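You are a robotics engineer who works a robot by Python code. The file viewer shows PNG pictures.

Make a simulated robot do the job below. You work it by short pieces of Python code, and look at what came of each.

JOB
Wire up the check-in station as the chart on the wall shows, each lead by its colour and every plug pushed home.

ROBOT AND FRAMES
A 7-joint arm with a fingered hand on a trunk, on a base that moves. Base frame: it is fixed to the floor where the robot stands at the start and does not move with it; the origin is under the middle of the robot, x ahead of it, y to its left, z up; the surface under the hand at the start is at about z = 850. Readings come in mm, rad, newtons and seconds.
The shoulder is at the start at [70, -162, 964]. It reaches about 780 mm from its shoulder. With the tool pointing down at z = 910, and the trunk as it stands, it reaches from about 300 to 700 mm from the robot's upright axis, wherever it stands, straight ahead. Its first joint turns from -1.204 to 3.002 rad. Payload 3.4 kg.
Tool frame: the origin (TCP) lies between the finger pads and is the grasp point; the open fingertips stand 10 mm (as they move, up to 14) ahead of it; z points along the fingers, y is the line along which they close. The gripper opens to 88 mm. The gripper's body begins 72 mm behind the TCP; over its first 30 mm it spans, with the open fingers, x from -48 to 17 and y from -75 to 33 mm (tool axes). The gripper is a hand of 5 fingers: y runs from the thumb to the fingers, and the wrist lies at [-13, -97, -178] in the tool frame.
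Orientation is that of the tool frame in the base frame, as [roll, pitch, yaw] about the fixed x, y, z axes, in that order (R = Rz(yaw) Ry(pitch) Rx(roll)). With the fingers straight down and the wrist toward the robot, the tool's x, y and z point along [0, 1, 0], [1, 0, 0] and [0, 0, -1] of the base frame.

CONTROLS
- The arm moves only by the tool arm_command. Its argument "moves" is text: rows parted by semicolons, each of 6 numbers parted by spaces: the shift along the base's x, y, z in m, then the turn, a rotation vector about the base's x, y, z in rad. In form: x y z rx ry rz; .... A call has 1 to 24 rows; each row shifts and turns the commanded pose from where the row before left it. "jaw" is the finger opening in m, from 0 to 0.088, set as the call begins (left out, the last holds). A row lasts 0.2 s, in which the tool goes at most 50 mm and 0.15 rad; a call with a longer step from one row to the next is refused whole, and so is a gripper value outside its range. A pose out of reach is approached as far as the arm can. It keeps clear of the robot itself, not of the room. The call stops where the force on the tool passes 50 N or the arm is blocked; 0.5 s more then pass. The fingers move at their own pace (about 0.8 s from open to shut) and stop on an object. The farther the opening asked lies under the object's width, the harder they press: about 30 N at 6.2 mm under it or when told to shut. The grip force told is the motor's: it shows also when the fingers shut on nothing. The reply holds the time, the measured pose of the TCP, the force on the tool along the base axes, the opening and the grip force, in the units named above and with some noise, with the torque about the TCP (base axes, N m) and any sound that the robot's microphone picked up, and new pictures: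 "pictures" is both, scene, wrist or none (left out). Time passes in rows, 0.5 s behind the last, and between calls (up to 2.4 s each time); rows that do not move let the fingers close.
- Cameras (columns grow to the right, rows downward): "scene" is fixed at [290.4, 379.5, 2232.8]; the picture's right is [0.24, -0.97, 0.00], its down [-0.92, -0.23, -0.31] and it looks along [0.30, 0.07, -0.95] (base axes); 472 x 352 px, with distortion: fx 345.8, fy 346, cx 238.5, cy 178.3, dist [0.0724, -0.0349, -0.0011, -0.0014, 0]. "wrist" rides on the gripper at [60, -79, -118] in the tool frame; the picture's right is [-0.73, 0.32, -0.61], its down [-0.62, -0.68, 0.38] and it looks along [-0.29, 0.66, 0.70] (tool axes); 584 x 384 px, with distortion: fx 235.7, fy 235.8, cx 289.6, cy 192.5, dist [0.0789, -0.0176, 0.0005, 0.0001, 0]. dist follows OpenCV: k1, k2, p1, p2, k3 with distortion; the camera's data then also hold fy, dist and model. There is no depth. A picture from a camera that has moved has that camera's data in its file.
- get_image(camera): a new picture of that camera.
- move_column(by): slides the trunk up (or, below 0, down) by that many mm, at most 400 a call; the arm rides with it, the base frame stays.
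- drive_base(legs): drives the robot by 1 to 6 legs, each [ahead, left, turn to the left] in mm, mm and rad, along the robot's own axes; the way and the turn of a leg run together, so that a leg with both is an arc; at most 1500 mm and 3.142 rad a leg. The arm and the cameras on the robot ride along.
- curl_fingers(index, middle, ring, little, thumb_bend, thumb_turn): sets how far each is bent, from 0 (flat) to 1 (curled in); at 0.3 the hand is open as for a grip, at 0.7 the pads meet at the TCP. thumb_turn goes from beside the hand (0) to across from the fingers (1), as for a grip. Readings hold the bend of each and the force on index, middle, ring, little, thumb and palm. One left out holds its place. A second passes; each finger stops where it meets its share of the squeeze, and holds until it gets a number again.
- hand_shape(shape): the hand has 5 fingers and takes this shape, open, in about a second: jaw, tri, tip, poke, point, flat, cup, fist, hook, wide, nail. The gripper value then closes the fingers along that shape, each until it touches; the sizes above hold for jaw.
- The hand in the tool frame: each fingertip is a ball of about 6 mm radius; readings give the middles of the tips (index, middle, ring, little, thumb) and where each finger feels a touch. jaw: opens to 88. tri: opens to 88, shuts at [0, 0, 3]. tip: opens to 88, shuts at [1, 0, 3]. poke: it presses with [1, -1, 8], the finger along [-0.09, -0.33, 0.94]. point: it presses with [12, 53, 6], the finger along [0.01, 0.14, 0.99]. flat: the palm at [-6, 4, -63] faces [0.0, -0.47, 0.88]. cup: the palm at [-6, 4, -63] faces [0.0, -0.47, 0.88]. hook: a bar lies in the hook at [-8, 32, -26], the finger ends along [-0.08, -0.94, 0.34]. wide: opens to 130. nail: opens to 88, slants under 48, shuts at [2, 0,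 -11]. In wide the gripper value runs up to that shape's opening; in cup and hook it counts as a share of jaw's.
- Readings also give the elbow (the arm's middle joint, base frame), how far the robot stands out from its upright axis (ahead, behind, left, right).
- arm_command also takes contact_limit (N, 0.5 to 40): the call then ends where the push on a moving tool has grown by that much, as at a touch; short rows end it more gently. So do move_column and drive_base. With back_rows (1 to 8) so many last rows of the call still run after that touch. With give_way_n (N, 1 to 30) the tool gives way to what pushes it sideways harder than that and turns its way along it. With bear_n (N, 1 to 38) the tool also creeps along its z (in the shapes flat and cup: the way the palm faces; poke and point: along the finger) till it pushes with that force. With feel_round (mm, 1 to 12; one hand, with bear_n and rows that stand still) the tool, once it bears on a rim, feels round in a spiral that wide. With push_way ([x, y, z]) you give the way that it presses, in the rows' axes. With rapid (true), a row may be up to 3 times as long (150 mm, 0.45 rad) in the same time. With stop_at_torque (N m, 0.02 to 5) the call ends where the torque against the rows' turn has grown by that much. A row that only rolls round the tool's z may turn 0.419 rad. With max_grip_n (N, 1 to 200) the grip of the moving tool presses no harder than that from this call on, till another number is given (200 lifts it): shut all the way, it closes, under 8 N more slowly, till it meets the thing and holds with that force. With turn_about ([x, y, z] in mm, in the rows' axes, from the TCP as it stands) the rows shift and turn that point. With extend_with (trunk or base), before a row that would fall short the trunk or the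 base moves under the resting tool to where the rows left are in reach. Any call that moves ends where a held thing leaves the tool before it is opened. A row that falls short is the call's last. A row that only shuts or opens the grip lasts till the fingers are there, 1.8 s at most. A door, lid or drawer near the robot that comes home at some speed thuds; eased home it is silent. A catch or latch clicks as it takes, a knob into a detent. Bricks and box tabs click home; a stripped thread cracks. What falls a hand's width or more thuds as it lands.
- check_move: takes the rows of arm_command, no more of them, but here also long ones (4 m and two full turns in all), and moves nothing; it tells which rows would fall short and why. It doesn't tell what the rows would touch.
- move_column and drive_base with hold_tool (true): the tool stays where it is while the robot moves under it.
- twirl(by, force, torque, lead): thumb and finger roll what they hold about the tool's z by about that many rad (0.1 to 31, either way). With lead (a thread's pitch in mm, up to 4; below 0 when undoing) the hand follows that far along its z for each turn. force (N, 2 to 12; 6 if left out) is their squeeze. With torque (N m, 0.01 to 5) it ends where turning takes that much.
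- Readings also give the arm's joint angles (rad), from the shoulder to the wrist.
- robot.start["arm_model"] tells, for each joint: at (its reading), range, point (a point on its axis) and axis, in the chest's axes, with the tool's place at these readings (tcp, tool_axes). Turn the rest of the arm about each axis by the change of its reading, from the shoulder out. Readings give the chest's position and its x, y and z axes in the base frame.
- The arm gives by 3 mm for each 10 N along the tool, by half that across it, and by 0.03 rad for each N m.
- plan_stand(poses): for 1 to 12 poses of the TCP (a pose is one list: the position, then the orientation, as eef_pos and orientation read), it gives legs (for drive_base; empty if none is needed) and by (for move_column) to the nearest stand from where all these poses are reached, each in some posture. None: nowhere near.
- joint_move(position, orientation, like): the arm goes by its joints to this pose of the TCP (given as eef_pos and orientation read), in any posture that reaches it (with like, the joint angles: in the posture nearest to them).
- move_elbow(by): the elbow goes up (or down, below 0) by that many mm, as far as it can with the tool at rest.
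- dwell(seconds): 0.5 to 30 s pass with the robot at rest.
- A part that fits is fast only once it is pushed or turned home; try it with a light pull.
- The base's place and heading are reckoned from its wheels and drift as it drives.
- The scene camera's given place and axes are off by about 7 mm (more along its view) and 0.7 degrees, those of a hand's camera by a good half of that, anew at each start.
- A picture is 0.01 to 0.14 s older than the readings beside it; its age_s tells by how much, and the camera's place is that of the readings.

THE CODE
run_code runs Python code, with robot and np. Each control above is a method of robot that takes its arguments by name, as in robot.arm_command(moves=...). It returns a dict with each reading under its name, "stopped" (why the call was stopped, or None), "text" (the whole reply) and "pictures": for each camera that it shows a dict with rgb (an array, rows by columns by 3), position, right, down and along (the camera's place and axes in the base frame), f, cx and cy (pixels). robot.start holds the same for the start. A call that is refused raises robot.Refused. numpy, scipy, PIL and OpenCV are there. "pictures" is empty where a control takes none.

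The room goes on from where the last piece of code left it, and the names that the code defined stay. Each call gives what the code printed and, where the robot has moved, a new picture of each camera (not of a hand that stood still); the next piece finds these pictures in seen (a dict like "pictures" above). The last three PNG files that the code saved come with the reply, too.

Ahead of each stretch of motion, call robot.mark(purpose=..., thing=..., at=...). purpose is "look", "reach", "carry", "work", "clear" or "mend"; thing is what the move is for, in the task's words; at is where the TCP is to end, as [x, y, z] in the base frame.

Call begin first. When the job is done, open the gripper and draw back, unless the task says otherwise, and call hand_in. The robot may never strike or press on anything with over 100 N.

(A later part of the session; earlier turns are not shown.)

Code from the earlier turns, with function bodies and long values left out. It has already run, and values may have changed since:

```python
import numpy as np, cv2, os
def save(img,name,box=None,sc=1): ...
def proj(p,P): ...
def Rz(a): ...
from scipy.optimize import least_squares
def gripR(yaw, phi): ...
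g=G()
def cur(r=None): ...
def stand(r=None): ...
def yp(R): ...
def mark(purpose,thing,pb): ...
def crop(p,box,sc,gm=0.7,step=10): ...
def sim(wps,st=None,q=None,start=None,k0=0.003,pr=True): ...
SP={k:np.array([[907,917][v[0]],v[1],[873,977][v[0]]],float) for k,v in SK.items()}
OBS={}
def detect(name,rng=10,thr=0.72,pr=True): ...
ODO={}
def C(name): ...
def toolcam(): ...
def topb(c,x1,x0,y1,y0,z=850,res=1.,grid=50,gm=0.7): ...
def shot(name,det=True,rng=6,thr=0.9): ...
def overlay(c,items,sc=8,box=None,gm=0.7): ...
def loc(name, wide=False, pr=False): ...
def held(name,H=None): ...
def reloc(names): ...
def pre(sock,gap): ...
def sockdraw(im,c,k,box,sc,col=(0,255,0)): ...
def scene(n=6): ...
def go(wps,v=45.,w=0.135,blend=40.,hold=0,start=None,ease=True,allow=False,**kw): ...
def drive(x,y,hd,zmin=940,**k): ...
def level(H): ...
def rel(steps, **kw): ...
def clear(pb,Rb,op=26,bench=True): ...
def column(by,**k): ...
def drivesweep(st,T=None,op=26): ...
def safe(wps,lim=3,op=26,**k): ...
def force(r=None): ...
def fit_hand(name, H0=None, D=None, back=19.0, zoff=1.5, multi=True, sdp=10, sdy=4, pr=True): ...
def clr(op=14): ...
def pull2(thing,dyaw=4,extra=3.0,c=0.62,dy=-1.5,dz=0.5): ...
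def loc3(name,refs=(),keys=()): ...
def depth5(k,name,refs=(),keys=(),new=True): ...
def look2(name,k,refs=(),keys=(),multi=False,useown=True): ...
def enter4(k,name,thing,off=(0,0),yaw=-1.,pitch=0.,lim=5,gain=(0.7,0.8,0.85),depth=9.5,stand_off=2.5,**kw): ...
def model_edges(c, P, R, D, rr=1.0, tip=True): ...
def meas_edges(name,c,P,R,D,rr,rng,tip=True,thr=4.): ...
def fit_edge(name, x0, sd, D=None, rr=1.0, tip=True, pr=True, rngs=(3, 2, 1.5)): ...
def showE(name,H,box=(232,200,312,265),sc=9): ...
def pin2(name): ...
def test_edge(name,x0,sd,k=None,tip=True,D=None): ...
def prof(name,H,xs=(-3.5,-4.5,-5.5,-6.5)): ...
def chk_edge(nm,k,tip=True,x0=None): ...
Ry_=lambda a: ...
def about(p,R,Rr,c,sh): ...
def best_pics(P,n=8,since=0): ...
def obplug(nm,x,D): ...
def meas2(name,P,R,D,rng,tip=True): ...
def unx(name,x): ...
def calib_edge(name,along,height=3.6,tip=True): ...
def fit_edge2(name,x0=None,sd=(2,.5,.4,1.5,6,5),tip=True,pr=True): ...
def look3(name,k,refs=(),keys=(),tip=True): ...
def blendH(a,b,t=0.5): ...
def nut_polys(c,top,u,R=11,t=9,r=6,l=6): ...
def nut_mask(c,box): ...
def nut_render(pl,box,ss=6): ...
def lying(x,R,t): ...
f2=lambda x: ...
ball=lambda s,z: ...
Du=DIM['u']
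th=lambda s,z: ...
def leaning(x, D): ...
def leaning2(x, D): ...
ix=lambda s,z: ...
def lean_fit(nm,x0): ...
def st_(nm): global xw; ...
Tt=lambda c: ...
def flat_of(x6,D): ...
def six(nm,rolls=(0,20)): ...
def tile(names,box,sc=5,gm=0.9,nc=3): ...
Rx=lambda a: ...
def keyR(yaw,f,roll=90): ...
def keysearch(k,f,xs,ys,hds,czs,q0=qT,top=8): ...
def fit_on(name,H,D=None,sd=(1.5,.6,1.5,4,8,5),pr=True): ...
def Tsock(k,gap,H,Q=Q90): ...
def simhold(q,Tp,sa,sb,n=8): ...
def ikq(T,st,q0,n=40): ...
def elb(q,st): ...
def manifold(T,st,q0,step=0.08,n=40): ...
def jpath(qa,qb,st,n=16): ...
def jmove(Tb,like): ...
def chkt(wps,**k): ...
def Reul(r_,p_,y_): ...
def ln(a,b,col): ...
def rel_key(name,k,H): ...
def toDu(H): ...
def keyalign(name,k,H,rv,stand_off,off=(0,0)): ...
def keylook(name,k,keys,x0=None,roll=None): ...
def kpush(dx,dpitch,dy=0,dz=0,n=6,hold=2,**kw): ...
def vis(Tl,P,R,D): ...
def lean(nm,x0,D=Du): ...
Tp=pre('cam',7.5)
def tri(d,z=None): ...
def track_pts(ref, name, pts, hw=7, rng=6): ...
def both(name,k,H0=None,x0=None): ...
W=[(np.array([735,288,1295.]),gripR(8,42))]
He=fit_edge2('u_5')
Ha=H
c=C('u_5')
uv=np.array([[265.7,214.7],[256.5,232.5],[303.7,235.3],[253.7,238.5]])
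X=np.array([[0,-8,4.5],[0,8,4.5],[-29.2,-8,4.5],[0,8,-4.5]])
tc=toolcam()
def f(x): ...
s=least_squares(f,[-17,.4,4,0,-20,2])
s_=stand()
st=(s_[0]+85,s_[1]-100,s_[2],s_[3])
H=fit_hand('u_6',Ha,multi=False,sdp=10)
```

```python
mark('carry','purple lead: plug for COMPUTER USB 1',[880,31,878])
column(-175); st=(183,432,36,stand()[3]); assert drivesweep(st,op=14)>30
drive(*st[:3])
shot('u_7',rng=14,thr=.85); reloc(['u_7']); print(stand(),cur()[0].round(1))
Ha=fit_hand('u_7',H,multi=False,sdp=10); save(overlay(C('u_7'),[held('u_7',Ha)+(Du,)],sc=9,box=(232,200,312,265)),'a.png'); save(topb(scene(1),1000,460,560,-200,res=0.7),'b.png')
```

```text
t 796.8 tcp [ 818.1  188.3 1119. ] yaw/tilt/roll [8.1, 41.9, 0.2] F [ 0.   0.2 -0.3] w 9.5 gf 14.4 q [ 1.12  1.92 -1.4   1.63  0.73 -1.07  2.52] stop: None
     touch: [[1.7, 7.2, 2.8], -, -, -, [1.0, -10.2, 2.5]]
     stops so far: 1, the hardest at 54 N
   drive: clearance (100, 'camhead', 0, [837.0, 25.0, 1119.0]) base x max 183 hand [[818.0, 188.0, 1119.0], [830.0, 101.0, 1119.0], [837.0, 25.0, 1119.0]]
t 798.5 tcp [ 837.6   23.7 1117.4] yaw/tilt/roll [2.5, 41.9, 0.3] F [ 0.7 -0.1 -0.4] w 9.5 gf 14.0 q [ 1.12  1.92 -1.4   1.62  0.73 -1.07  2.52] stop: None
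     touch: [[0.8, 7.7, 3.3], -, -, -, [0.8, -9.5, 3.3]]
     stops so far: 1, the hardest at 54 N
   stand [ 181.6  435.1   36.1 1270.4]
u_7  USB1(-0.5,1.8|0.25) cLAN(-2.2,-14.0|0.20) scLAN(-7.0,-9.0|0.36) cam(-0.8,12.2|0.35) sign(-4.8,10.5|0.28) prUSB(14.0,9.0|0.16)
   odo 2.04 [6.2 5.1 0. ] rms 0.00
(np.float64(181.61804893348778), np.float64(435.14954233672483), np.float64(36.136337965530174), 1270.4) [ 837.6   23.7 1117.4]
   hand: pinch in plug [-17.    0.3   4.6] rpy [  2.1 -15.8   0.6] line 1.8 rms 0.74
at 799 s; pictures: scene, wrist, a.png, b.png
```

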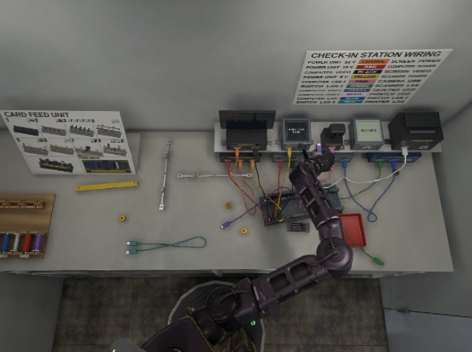

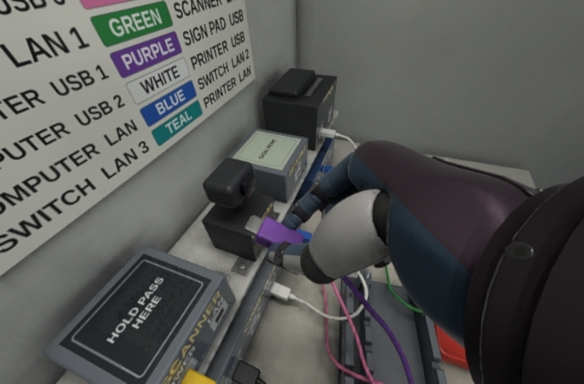

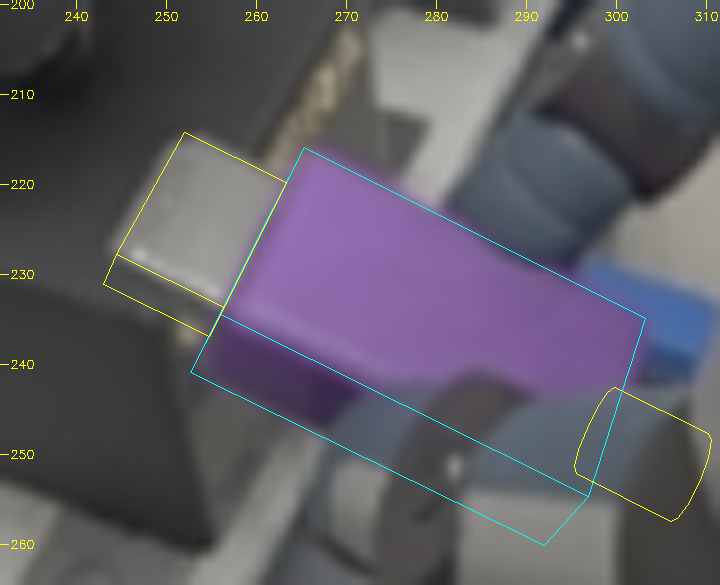

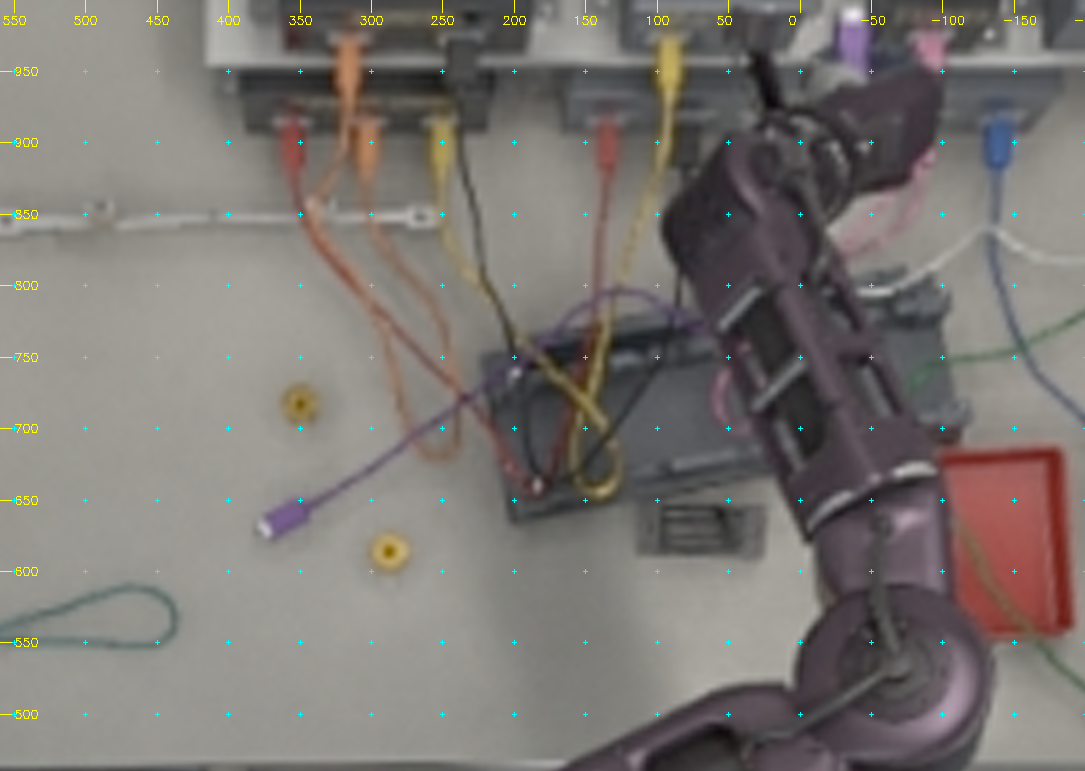

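```python
g.H=g.H0=level(Ha); column(-80)
Tt=(np.array([869,31,861.8]),gripR(0,37)); W=[(np.array([856,30,965.]),gripR(0,39)),(np.array([865,31,895.]),Tt[1])]
safe(W+[Tt],op=14,lim=1,blend=15); sim(W+[Tt,(np.array([891,31,879.]),gripR(-4,34))])
go(W,v=26,blend=15,hold=1)
shot('u_8',rng=8,thr=.85); print(OBS['u_8']); Ha=fit_hand('u_8',Ha,multi=False,sdp=10); save(overlay(C('u_8'),[held('u_8',Ha)+(Du,)],sc=9,box=(215,190,312,275)),'a.png')
```

```text
t 800.1 tcp [ 837.5   25.4 1039.6] yaw/tilt/roll [2.4, 41.9, 0.2] F [-0.2  0.5 -0.1] w 9.5 gf 13.9 q [ 1.13  1.91 -1.41  1.62  0.72 -1.07  2.52] stop: None
     touch: [[0.4, 6.9, 3.2], -, -, -, [1.1, -9.0, 2.8]]
     stops so far: 1, the hardest at 54 N
   clearance: {'f_rear': (-5, 21, [869.0, 31.0, 862.0])}
Traceback (most recent call last):
  File "code497", line 3, in <module>
    safe(W+[Tt],op=14,lim=1,blend=15); sim(W+[Tt,(np.array([891,31,879.]),gripR(-4,34))])
    ~~~~^^^^^^^^^^^^^^^^^^^^^^^^^^^^^
  File "code123", line 20, in safe
    if d<lim or not t.startswith('every'): raise Stop('unsafe: %.0f %s'%(d,t))
                                           ^^^^^^^^^^^^^^^^^^^^^^^^^^^^^^^^^^^
Stop: unsafe: -5 every row is in reach
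at 800 s; pictures: scene, wrist
```

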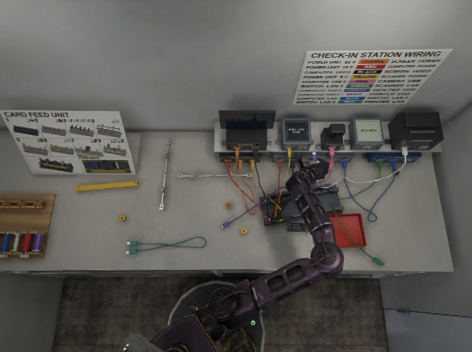

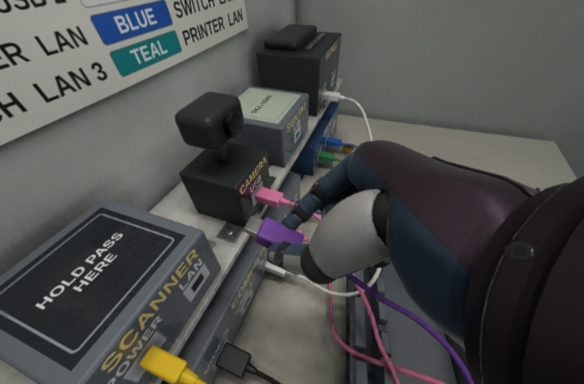

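```python
shot('u_8',rng=12,thr=.85); reloc(['u_8']); print(stand(),cur()[0].round(1))
for f in (30,32,34,36):
    print(f,[(x,min((round(float(v[0]),1),a) for a,v in clear(np.array([x,31,861.8]),gripR(0,f),14).items())) for x in (868,871,874)],min((round(float(v[0]),1),a) for a,v in clear(np.array([889,31,881.]),gripR(-3,f-3),14).items()))
print([(f,min((round(float(v[0]),1),a,int(v[1])) for a,v in clear(np.array([889,31,881.]),gripR(-3,f),14).items())) for f in (19,22,25,28)])
```

```text
u_8  cVID(9.8,-12.0|0.44) USB1(0.2,10.5|0.29) USB3(5.2,6.5|0.37) scLAN(-6.8,-1.5|0.35) cam(-12.0,7.5|0.36) sign(12.0,-6.5|0.34) prUSB(-12.0,-7.0|0.13)
   odo 2.04 [6.2 5.1 0. ] rms 0.00
(np.float64(181.69508884242592), np.float64(435.03094700616407), np.float64(36.136337965530174), 1192.5) [ 837.5   25.4 1039.6]
30 [(868, (2.6, 'f_rear')), (871, (5.6, 'f_rear')), (874, (8.4, 'p_USB2'))] (7.6, 'comp')
32 [(868, (1.3, 'f_rear')), (871, (4.0, 'f_rear')), (874, (6.2, 'f_rear'))] (7.5, 'comp')
34 [(868, (-1.1, 'f_rear')), (871, (0.9, 'f_rear')), (874, (3.2, 'f_rear'))] (7.5, 'comp')
36 [(868, (-4.2, 'f_rear')), (871, (-2.1, 'f_rear')), (874, (0.3, 'f_rear'))] (7.4, 'comp')
[(19, (-9.0, 'scanner', 27)), (22, (-2.6, 'scanner', 27)), (25, (4.3, 'scanner', 27)), (28, (7.6, 'comp', 16))]
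at 800 s; pictures: none, as the robot has not moved
```

```python
c=C('u_8'); box=(100,70,360,384); im=crop(c,box,3.5,0.6,step=20)
for k_ in SP: sockdraw(im,c,k_,box,3.5)
save(im,'a.png'); print({k_:proj(c,SP[k_])[0].round(1).tolist() for k_ in ('scLAN','sign','cam','scPOW','prLAN','USB1')})
```

```text
{'scLAN': [186.4, 282.2], 'sign': [289.4, 133.9], 'cam': [248.8, 193.0], 'scPOW': [134.3, 356.1], 'prLAN': [326.0, 80.2], 'USB1': [238.7, 301.0]}
at 800 s; pictures: a.png
```

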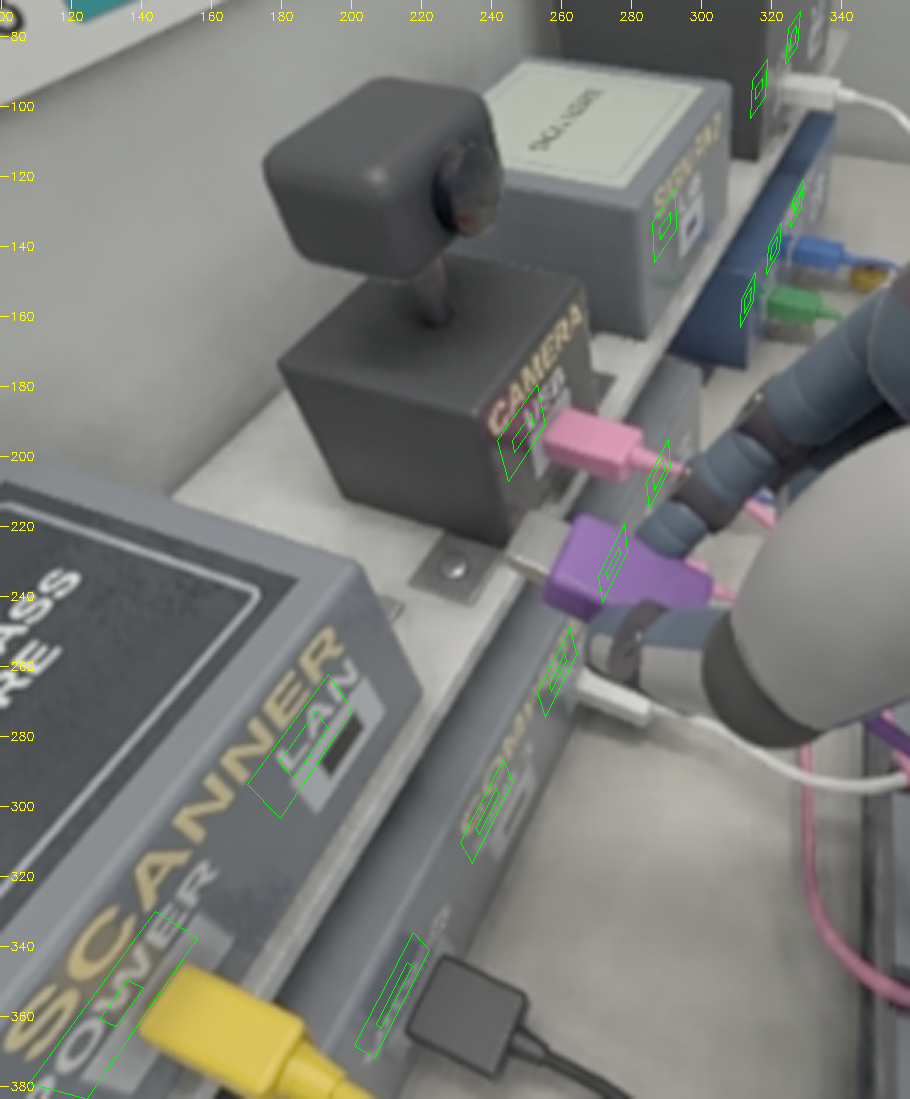

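```python
OBS['u_8']={'scLAN':np.array([197.3,282.6]),'sign':np.array([297,133.5]),'USB1':np.array([246.,301]),'prLAN':np.array([333.,80])}
ODO[g.sid]=ODO[g.sid]+[0,5,0]; reloc(['u_8']); detect('u_8',5,0.8); reloc(['u_8']); print(stand(),cur()[0].round(1),OBS['u_8'])
c=C('u_8'); im=crop(c,box,3.5,0.6,step=20)
for k_ in SP: sockdraw(im,c,k_,box,3.5)
save(im,'a.png')
```

```text
odo 2.62 [16.  -1.6  0. ] rms 1.08
u_8  cVID(-0.5,1.8|0.31) USB1(-0.2,1.5|0.77) USB3(3.2,-5.0|0.36) scLAN(-0.2,0.8|0.96) cam(0.5,1.0|0.29) sign(0.0,1.0|0.90) prUSB(1.2,-1.2|0.33)
   odo 2.63 [15.9 -1.5  0. ] rms 0.25
(np.float64(186.83653982843003), np.float64(430.1831986619517), np.float64(36.7313360837192), 1192.5) [ 846.9   27.4 1039.6] {'scLAN': array([197.23706497, 282.1843941 ]), 'sign': array([297.13915246, 133.75873375])}
at 800 s; pictures: a.png
```

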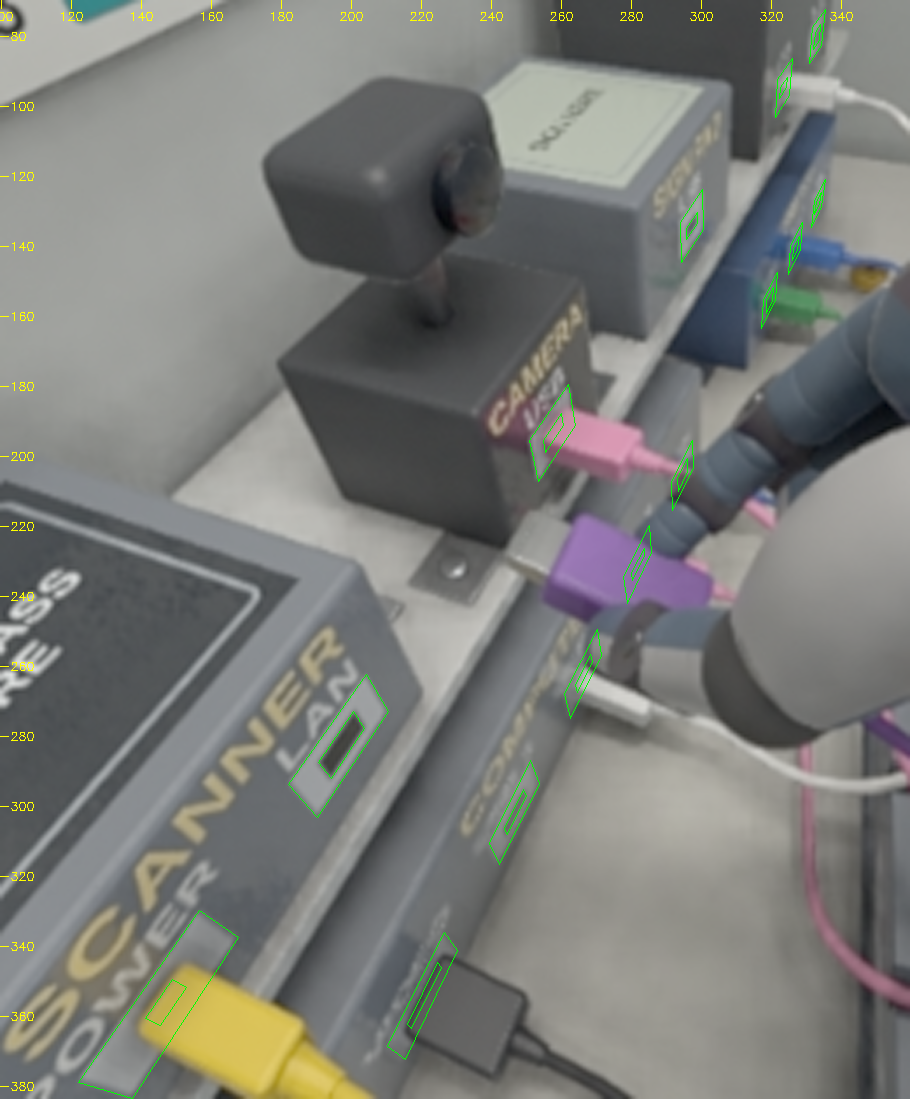

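```python
Tt=(np.array([871,31,862.0]),gripR(0,32.5)); W=[(np.array([858,30,965.]),gripR(0,38)),(np.array([870,31,900.]),Tt[1]),(Tt[0]+[0,0,12],Tt[1])]
safe(W+[Tt],op=14,lim=2,blend=15); sim(W+[Tt,(np.array([891,31,879.]),gripR(-4,30))])
go(W,v=26,blend=15)
r=go([(Tt[0]+[0,0,4],Tt[1]),Tt],v=4,hold=1,blend=1); print(r['finger forces'],r['fingertips'][0],r['fingertips'][4],r.get('touch'))
shot('u_9',rng=5,thr=.85); loc('u_9'); Ha=fit_hand('u_9',unx('u_9',[-17,.3,4.4,0,-3,0]),multi=False,sdp=10); He=fit_edge2('u_9',x0=[-17,.6,4,0,-3,0]); save(np.hstack([overlay(C('u_9'),[held('u_9',Ha)+(Du,)],sc=9,box=(232,200,312,265)),showE('u_9',He)]),'a.png'); print(pin2('u_9').round(1))
```

```text
clearance: {'f_rear': (3, 21, [871.0, 31.0, 862.0]), 'p_USB2': (10, 6, [871.0, 31.0, 862.0])}
   [858.  30. 965.] err 0.0 marg 0.36 [ 1.08  1.75 -1.55  1.46  0.7  -1.02  2.64] elbow [ 504.   81. 1206.] low 1206.0
   [870.  31. 900.] err 0.0 marg 0.36 [ 1.01  1.58 -1.63  1.23  0.78 -0.92  2.61] elbow [ 540.  107. 1178.] low 1178.0
   [871.  31. 874.] err 0.0 marg 0.33 [ 0.97  1.52 -1.66  1.16  0.78 -0.86  2.67] elbow [ 549.  117. 1167.] low 1167.0
   [871.  31. 862.] err 0.0 marg 0.31 [ 0.94  1.5  -1.68  1.13  0.78 -0.83  2.7 ] elbow [ 553.  121. 1161.] low 1161.0
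   [891.  31. 879.] err 0.0 marg 0.31 [ 1.01  1.42 -1.62  0.97  0.9  -0.92  2.5 ] elbow [ 568.  138. 1153.] low 1153.0
t 802.7 tcp [870.9  30.  872.2] yaw/tilt/roll [-0.1, 32.4, -0.0] F [-0.5  0.3 -0.4] w 9.5 gf 14.3 q [ 0.95  1.53 -1.64  1.19  0.76 -0.88  2.68] stop: None
     touch: [[1.5, 7.7, 2.9], -, -, -, [1.0, -9.8, 1.7]]
     joints allow a turn about the tool's z of: [1.047, -0.873]
     stops so far: 1, the hardest at 54 N
t 803.8 tcp [868.8  29.4 862.6] yaw/tilt/roll [-0.1, 32.4, -0.1] F [ 0.2 -0.4 -0.3] w 9.5 gf 14.3 q [ 0.93  1.52 -1.65  1.17  0.76 -0.86  2.71] stop: None
     touch: [[0.7, 7.1, 3.0], -, -, -, [1.8, -9.8, 1.9]]
     joints allow a turn about the tool's z of: [0.873, -0.873]
     stops so far: 1, the hardest at 54 N
[13.3, 0.0, 0.0, 0.0, 13.3, 0.0] [0.5, 9.8, 3.9] [0.9, -12.8, 1.8] [[0.7, 7.1, 3.0], None, None, None, [1.8, -9.8, 1.9]]
u_9  cVID(5.0,-2.0|0.11) USB1(-2.5,-2.5|0.80) USB2(-2.2,2.5|0.10)
   hand: pinch in plug [-16.8   0.1   4.6] rpy [  0.8 -12.6  -0.3] line 2.2 rms 0.70
   edge2 u_9 39 [-17.3   0.6   3.8  -1.  -11.9   3.1] +- [0.1 0.3 0.4 1.9 1.5 0.9] med 0.25 px
[871.4  31.7 860.2]
at 804 s; pictures: scene, wrist, a.png
```

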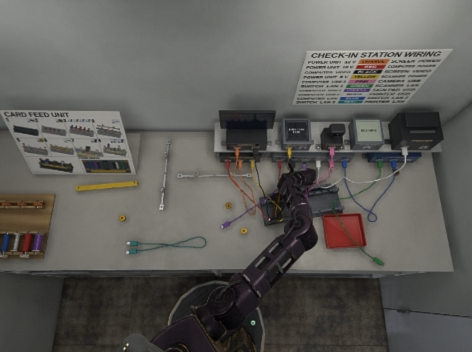

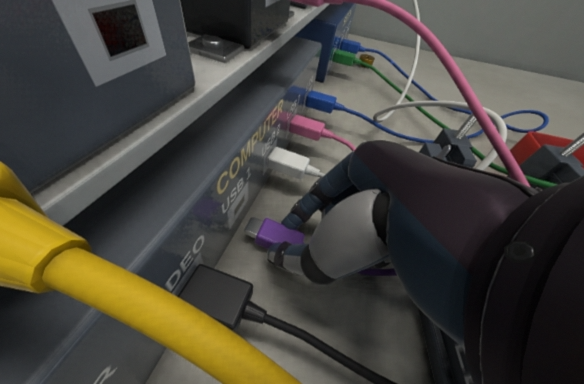

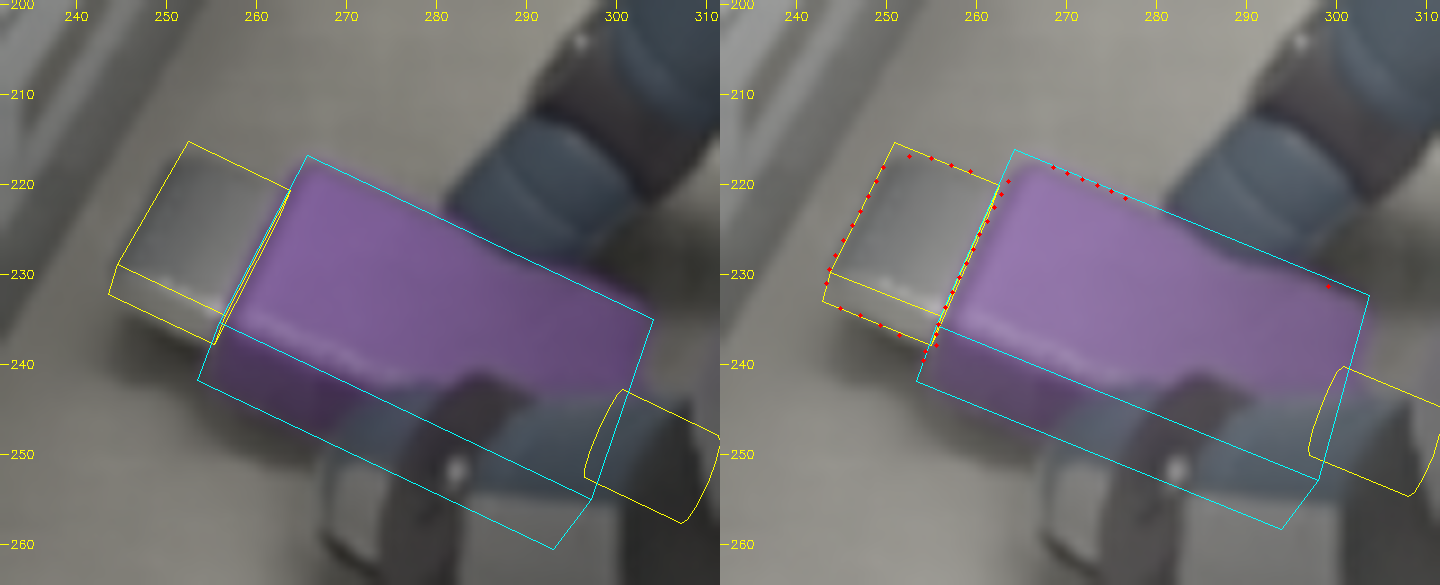

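```python
r=rel([(0.5,0,-0.9),(0.5,0,-0.9),(0,0,-0.8),(0,0,0),(0,0,0)],contact_limit=4); print(r.get('touch'))
shot('u_10',rng=5,thr=.85); Ha=fit_hand('u_10',Ha,multi=False,sdp=10); He=fit_edge2('u_10',x0=[-17,.6,4,0,-6,1]); save(np.hstack([overlay(C('u_10'),[held('u_10',Ha)+(Du,)],sc=9,box=(232,200,312,265)),showE('u_10',He)]),'a.png'); print(pin2('u_10').round(1))
```

```text
t 806.1 tcp [870.9  30.5 861. ] yaw/tilt/roll [-0.1, 32.4, -0.0] F [ 0.6 -1.4  2.7] w 9.5 gf 14.1 q [ 0.93  1.5  -1.65  1.15  0.76 -0.85  2.71] stop: None
     mean force: [0.41, -0.14, 2.13]
     touch: [[1.0, 6.9, 3.5], -, -, -, [1.5, -10.2, 1.6]]
     joints allow a turn about the tool's z of: [0.873, -0.873]
     stops so far: 1, the hardest at 54 N
    [13.7, 0.0, 0.0, 0.1, 13.6, 0.0] [0.5, 9.8, 3.9] [0.9, -12.8, 1.8]
[[1.0, 6.9, 3.5], None, None, None, [1.5, -10.2, 1.6]]
u_10  cVID(4.0,-0.2|0.10) USB1(-1.0,-0.5|0.81) USB2(0.2,-5.0|0.12)
   hand: pinch in plug [-17.    0.3   4.6] rpy [ 0.3 -8.1  2.3] line 2.2 rms 0.63
   edge2 u_10 36 [-16.6   0.7   3.6  -1.1 -11.4   7.6] +- [0.1 0.3 0.5 1.9 1.5 1. ] med 0.23 px
[873.2  32.9 858.5]
at 806 s; pictures: scene, wrist, a.png
```

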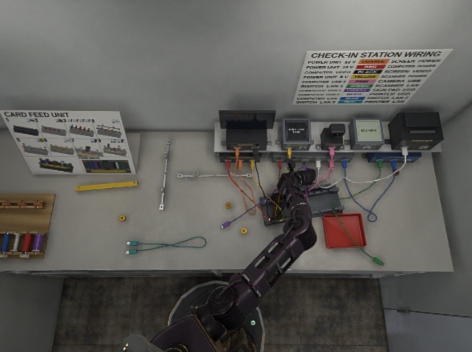

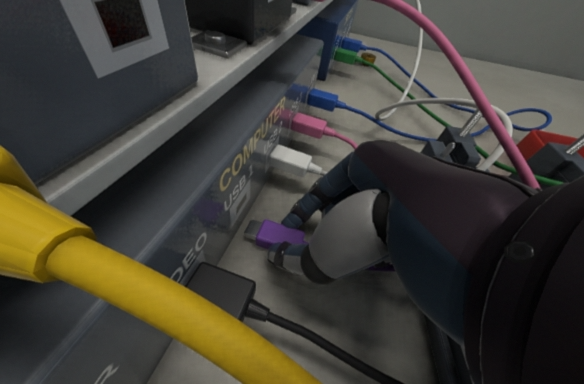

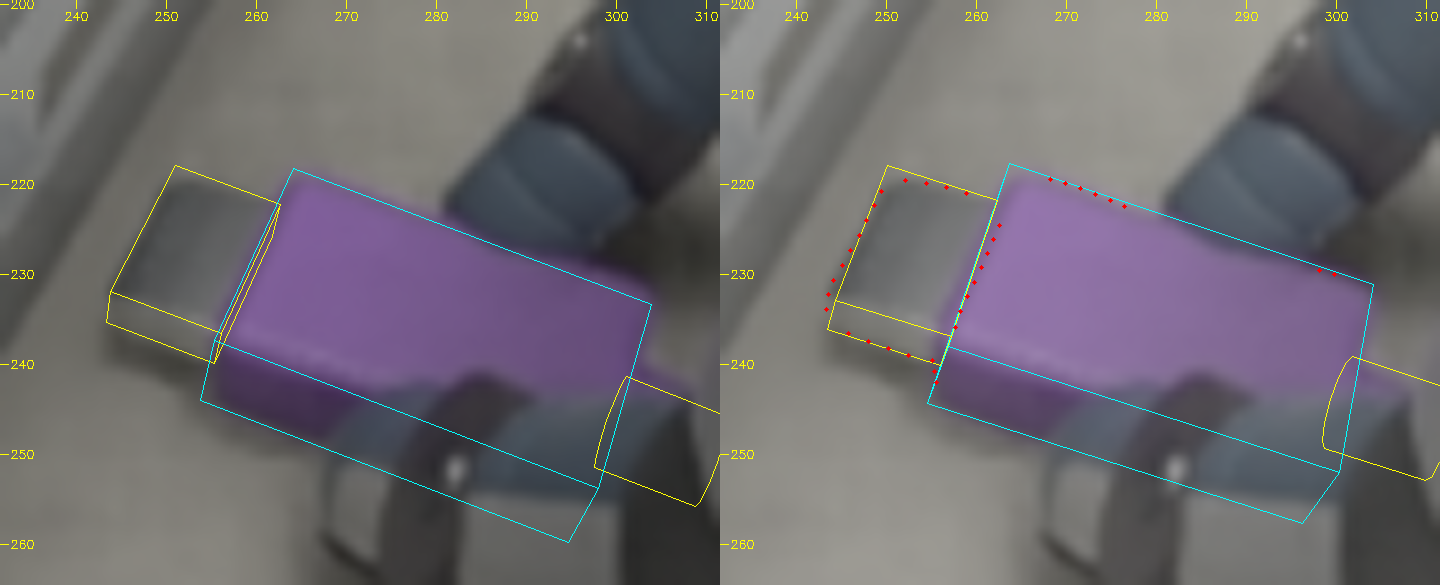

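```python
Bold,xcal_old=g.B,g.x_cal.copy(); print(xcal_old.round(1))
for hgt,pt_ in ((3.3,-2.6),(3.9,-2.6),(3.6,-6),(3.9,-6)):
    H=fit_edge2('u_10',x0=[-17,.6,hgt,0,pt_,1],sd=(2,.5,.4,1.5,.1,5))
Hc=calib_edge('u_10',-17,height=3.3); save(np.hstack([showE('u_10',Hc),showE('u_1_g',unx('u_1_g',xcal_old))]),'a.png')
```

```text
[-16.7   0.8   3.9   0.1   1.1   0.4]
   edge2 u_10 32 [-16.6   0.7   3.7  -2.4  -2.6   2.3] +- [0.1 0.3 0.4 3.  0.1 0.5] med 0.26 px
   edge2 u_10 32 [-16.6   0.7   3.7  -2.4  -2.6   2.3] +- [0.1 0.3 0.4 3.  0.1 0.5] med 0.26 px
   edge2 u_10 39 [-16.8   0.5   3.4  -1.8  -6.    4.4] +- [0.2 0.4 0.7 2.7 0.1 0.5] med 0.46 px
   edge2 u_10 39 [-16.8   0.5   3.4  -1.8  -6.    4.4] +- [0.2 0.4 0.7 2.7 0.1 0.5] med 0.46 px
   edge u_10 39 [-16.4   0.5   3.3  -0.   -2.6   2.7] +- [0.1 0.2 0.1 0.1 0.1 0.5] med 0.52 px
at 806 s; pictures: a.png
```

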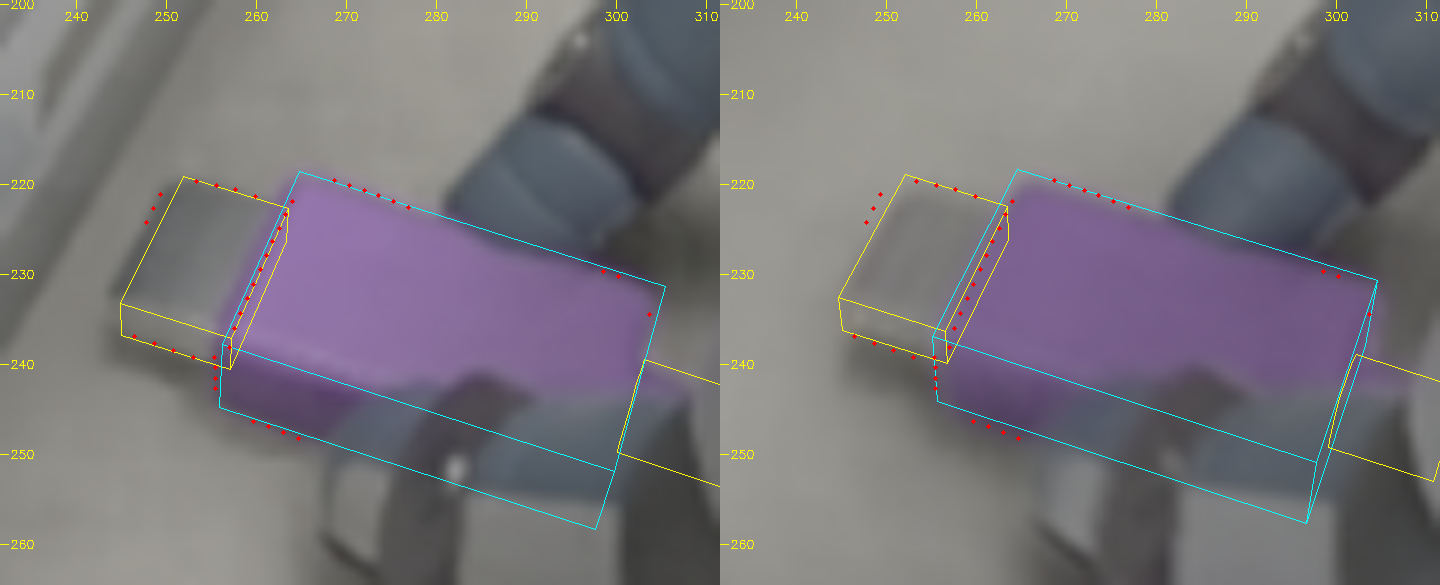

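```python
g.B,g.x_cal=Bold,xcal_old; g.ex=np.array([-17.2,.6,3.6,-1,-3.5,2.3]); g.H=g.H0=level(unx('u_10',g.ex))
Tp=pre('USB1',5.5); print(Tp[0].round(1),yp(Tp[1])); safe([Tp,(Tp[0]+[16,0,0],Rz(np.radians(-4))@Tp[1])],op=14,lim=3)
go([Tp],v=9,hold=1)
im=look3('u_11','USB1',refs=(('USB2',Du),('USB3',Du)),keys=('USB1',)); save(im,'a.png')
```

```text
[871.7  29.9 881.3] (np.float64(-2.3), np.float64(31.5), np.float64(-0.1))
   clearance: {'comp': (8, 16, [888.0, 30.0, 881.0]), 'f_rear': (3, 21, [871.0, 31.0, 861.0]), 'p_USB2': (10, 6, [871.0, 31.0, 861.0])}
Traceback (most recent call last):
  File "code504", line 2, in <module>
    Tp=pre('USB1',5.5); print(Tp[0].round(1),yp(Tp[1])); safe([Tp,(Tp[0]+[16,0,0],Rz(np.radians(-4))@Tp[1])],op=14,lim=3)
                                                         ~~~~^^^^^^^^^^^^^^^^^^^^^^^^^^^^^^^^^^^^^^^^^^^^^^^^^^^^^^^^^^^^
  File "code123", line 20, in safe
    if d<lim or not t.startswith('every'): raise Stop('unsafe: %.0f %s'%(d,t))
                                           ^^^^^^^^^^^^^^^^^^^^^^^^^^^^^^^^^^^
Stop: unsafe: 3 every row is in reach
at 806 s; pictures: scene, wrist
```

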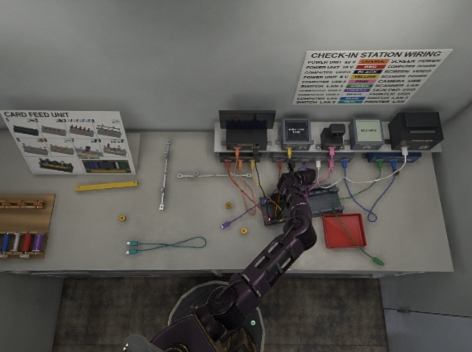

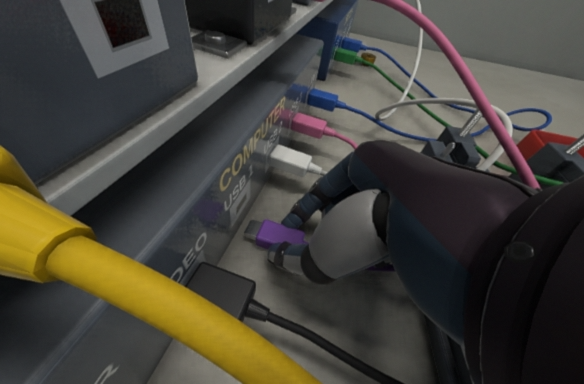

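```python
go([(Tp[0]+[-0.5,0,-0.6],Tp[1])],v=9,hold=1)
im=look3('u_11','USB1',refs=(('USB2',Du),('USB3',Du)),keys=('USB1',)); save(im,'a.png')
```

```text
t 807.1 tcp [872.2  31.2 880. ] yaw/tilt/roll [-2.2, 31.7, 0.2] F [ 1.1 -1.2  0.1] w 9.5 gf 13.8 q [ 0.96  1.53 -1.61  1.18  0.8  -0.93  2.64] stop: None
     touch: [[0.2, 7.2, 3.0], -, -, -, [1.0, -10.0, 2.4]]
     joints allow a turn about the tool's z of: [0.873, -1.047]
     stops so far: 1, the hardest at 54 N
   loc2 u_11 0 [0.8 0.  0.1] [ 0.    0.02 -0.02] rms 0.17
   hand: pinch in plug [-17.   -0.1   4. ] rpy [  1.3 -15.6   1.8] line 2.2 rms 0.74
   edge2 u_11 38 [-17.4   0.7   3.7  -0.3 -14.6   4.1] +- [0.1 0.3 0.4 1.5 1.7 0.9] med 0.24 px
   own socket px (array([ 0.1, -1.5]), np.float64(0.85))
   area tip-sock [-4.3  1.7  3.8] normal -0.5 [  1.6 -12.4  -0.4]
   edge tip-sock [-3.9  1.7  3.6] normal -0.4 [  0.  -11.4   1.8]
   pinch-sock [-30.1   1.6   2.2] tcp fused-read [ 0.7 -0.2 -0.1]
at 807 s; pictures: scene, wrist, a.png
```

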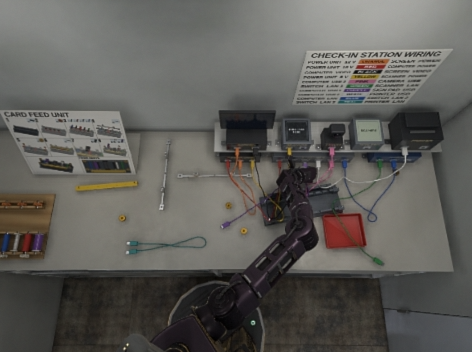

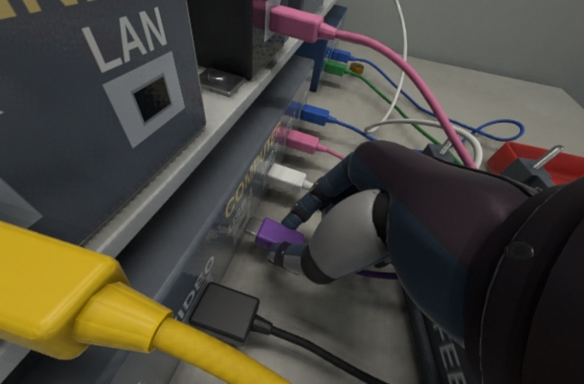

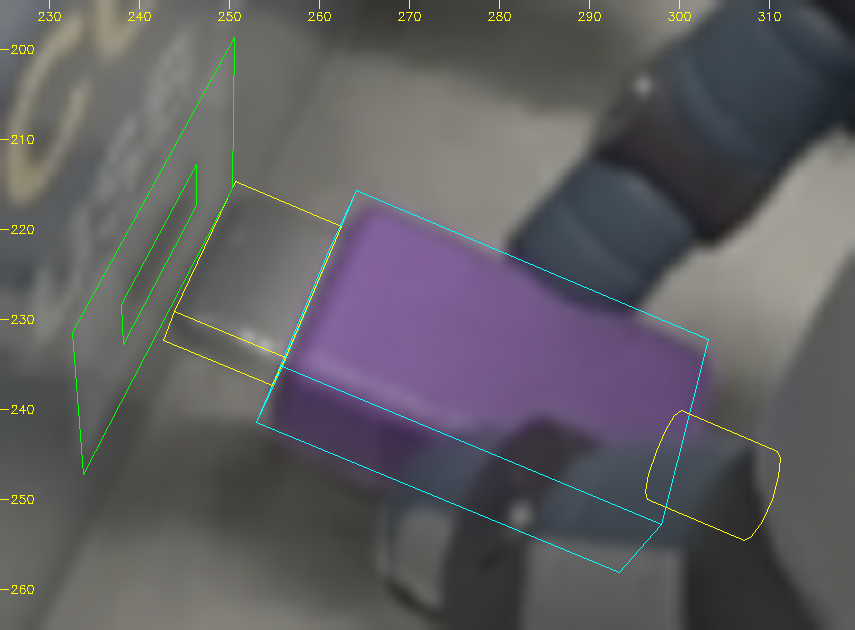

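```python
g.H=blendH(g.Ha,g.He,0.5); print([(f,min((round(float(v[0]),1),a,int(v[1])) for a,v in clear(np.array([x,31,879.]),gripR(-3,f),14).items())) for x,f in ((881,25),(889,27))])
enter4('USB1','u_11','purple lead: plug into COMPUTER USB 1',off=(0.3,-0.2),yaw=-1.2,pitch=-5.5,lim=4.5,gain=(0,1,.9),depth=7,stand_off=3.5)
save(depth5('USB1','u_12',refs=(('USB2',Du),('USB3',Du)),keys=()),'a.png')
```

```text
[(25, (11.4, 'scanner', 27)), (27, (7.6, 'comp', 16))]
   corr [ 4.1 -1.4 -3.9] [ 0.   6.4 -1.7]
t 809.3 tcp [878.5  29.7 879.8] yaw/tilt/roll [-4.0, 25.3, -0.4] F [-3.2 -0.7 -0.1] w 9.6 gf 13.9 q [ 1.    1.45 -1.57  1.02  0.92 -1.01  2.42] stop: stopped in row 8: the force on the tool changed by as much as was asked; the commanded pose now lies on the row's line, as far along as the tool got
     touch: [[1.3, 6.7, 3.3], -, -, -, [0.8, -10.3, 1.5]]
     joints allow a turn about the tool's z of: [0.524, -1.222]
     stops so far: 1, the hardest at 54 N
     stopped in row 8: the force on the tool changed by as much as was asked; the commanded pose now lies on the row's line, as far along as the tool got
    [13.9, 0.0, 0.0, 0.0, 13.5, 0.0] [-0.5, 9.4, 3.6] [0.9, -12.8, 1.8]
   loc2 u_12 0 [ 0.   0.3 -0.4] [-0.02  0.    0.  ] rms 0.20
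   [2 refs] gap 8.2 depth 0.4 off [-0.3  0.4] tip [ 0.2 -0.9  1.7] rpy [ 2.4 -8.8 -4.3] pinch [880.   31.3 877.4] tcp [878.3  30.5 879.8]
at 809 s; pictures: scene, wrist, a.png
```

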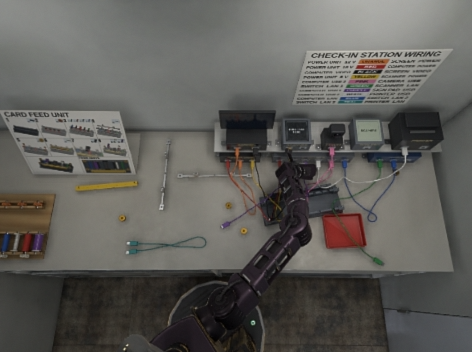

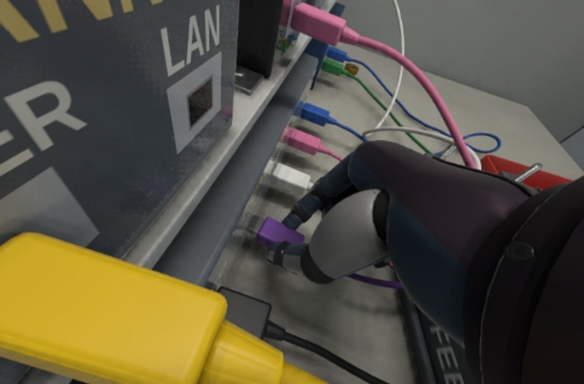

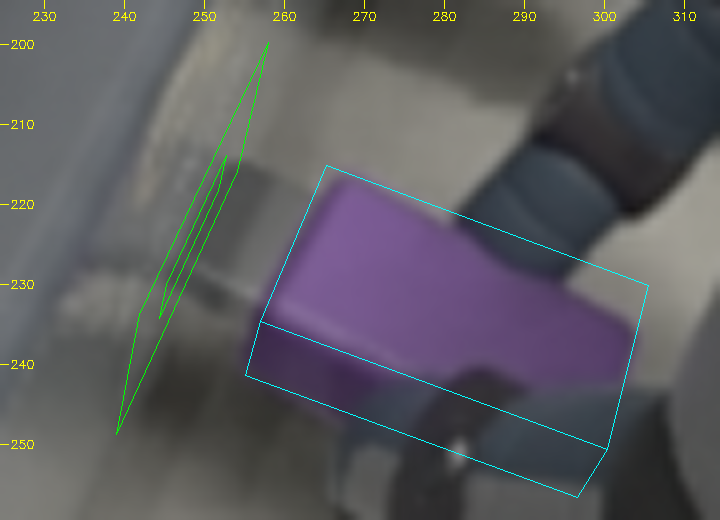

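```python
mark('mend','purple lead: plug into COMPUTER USB 1',cur()[0]+[-4,0,-1])
rel([(-2.5,0,0),(-2.5,0,0),(0,0,0),(0,0,0)])
im=look3('u_13','USB1',refs=(('USB2',Du),('USB3',Du)),keys=('USB1','scLAN')); box=(225,195,320,265); save(np.hstack([im,crop(C('u_13'),box,9,.55)]),'a.png')
```

```text
t 810.3 tcp [875.1  30.5 878.6] yaw/tilt/roll [-3.9, 25.3, -0.4] F [ 0.2 -1.2  0.2] w 9.6 gf 14.5 q [ 1.    1.47 -1.57  1.06  0.91 -1.01  2.44] stop: None
     mean force: [-0.03, -0.35, -0.13]
     touch: [[1.7, 7.5, 3.1], -, -, -, [1.7, -9.8, 3.3]]
     joints allow a turn about the tool's z of: [0.524, -1.222]
     stops so far: 1, the hardest at 54 N
    [13.2, 0.1, 0.0, 0.1, 13.1, 0.1] [0.6, 10.6, 4.8] [2.4, -14.0, 3.0]
   loc2 u_13 0 [0.2 0.1 0.2] [ 0.03 -0.01  0.  ] rms 0.22
   hand: pinch in plug [-16.5  -0.    3.2] rpy [  2.5 -17.2  -1.2] line -1.0 rms 0.70
   edge2 u_13 25 [-16.5   0.9   3.8  -0.5 -16.1   0. ] +- [0.2 0.3 0.4 1.6 2.7 1.7] med 0.13 px
   own socket px (array([ 1.2, -8.7]), np.float64(0.83))
   area tip-sock [-2.1 -0.9  0.3] normal -0.9 [ 1.8 -7.5 -4.9]
   edge tip-sock [-2.1 -1.5 -0.8] normal -0.9 [-1.  -6.4 -3.8]
   pinch-sock [-27.3   1.4   0.2] tcp fused-read [-0.4  0.2  0.1]
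at 810 s; pictures: scene, wrist, a.png
```

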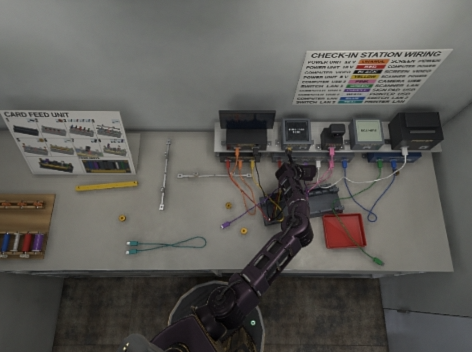

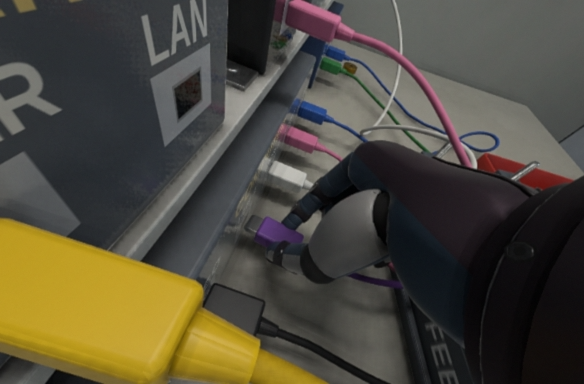

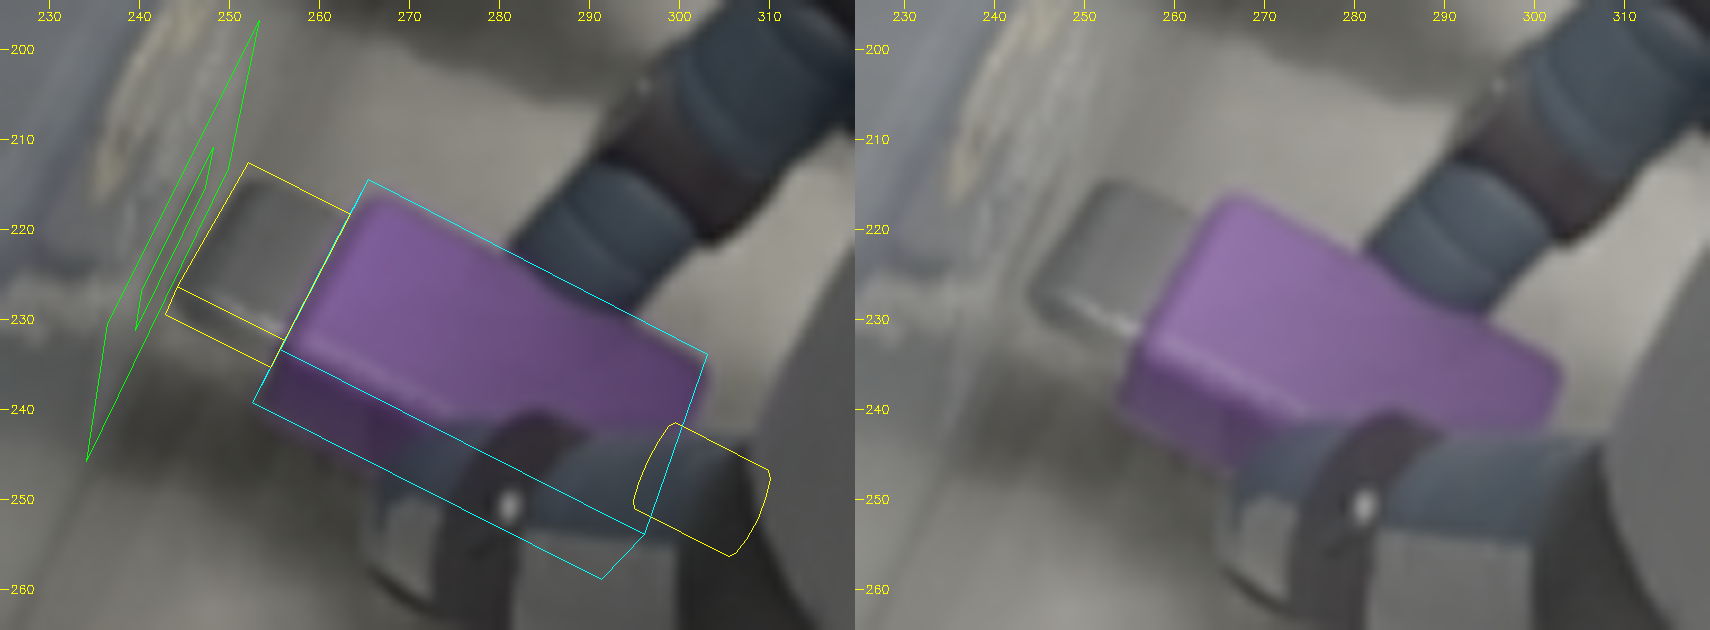

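```python
import inspect
im=look3('u_14','USB1',refs=(('USB2',Du),('USB3',Du)))
c=C('u_14')
save(np.hstack([im,crop(c,(225,195,320,265),9)]),'a.png'); save(c['rgb'],'b.png')
print(cur()[0],force())
```

```text
loc2 u_14 0 [ 0.1 -0.2  0.2] [ 0.01  0.   -0.  ] rms 0.07
   hand: pinch in plug [-16.4  -0.    3.2] rpy [  2.8 -17.4  -1.1] line -1.0 rms 0.71
   edge2 u_14 33 [-16.6   0.9   3.8  -0.6 -14.4  -0.9] +- [0.2 0.3 0.4 1.6 1.8 1.1] med 0.16 px
   own socket px (array([ 1.4, -9.1]), np.float64(0.81))
   area tip-sock [-2.2 -1.   0.4] normal -1.1 [ 2.1 -7.7 -4.8]
   edge tip-sock [-2.2 -2.1 -1.5] normal -1.1 [-1.2 -4.8 -4.7]
   pinch-sock [-27.4   1.2   0.2] tcp fused-read [-0.5 -0.   0.1]
[875.12627713  30.49010699 878.6       ] [-0.09857125 -0.33717015 -0.13      ]
at 810 s; pictures: a.png, b.png
```

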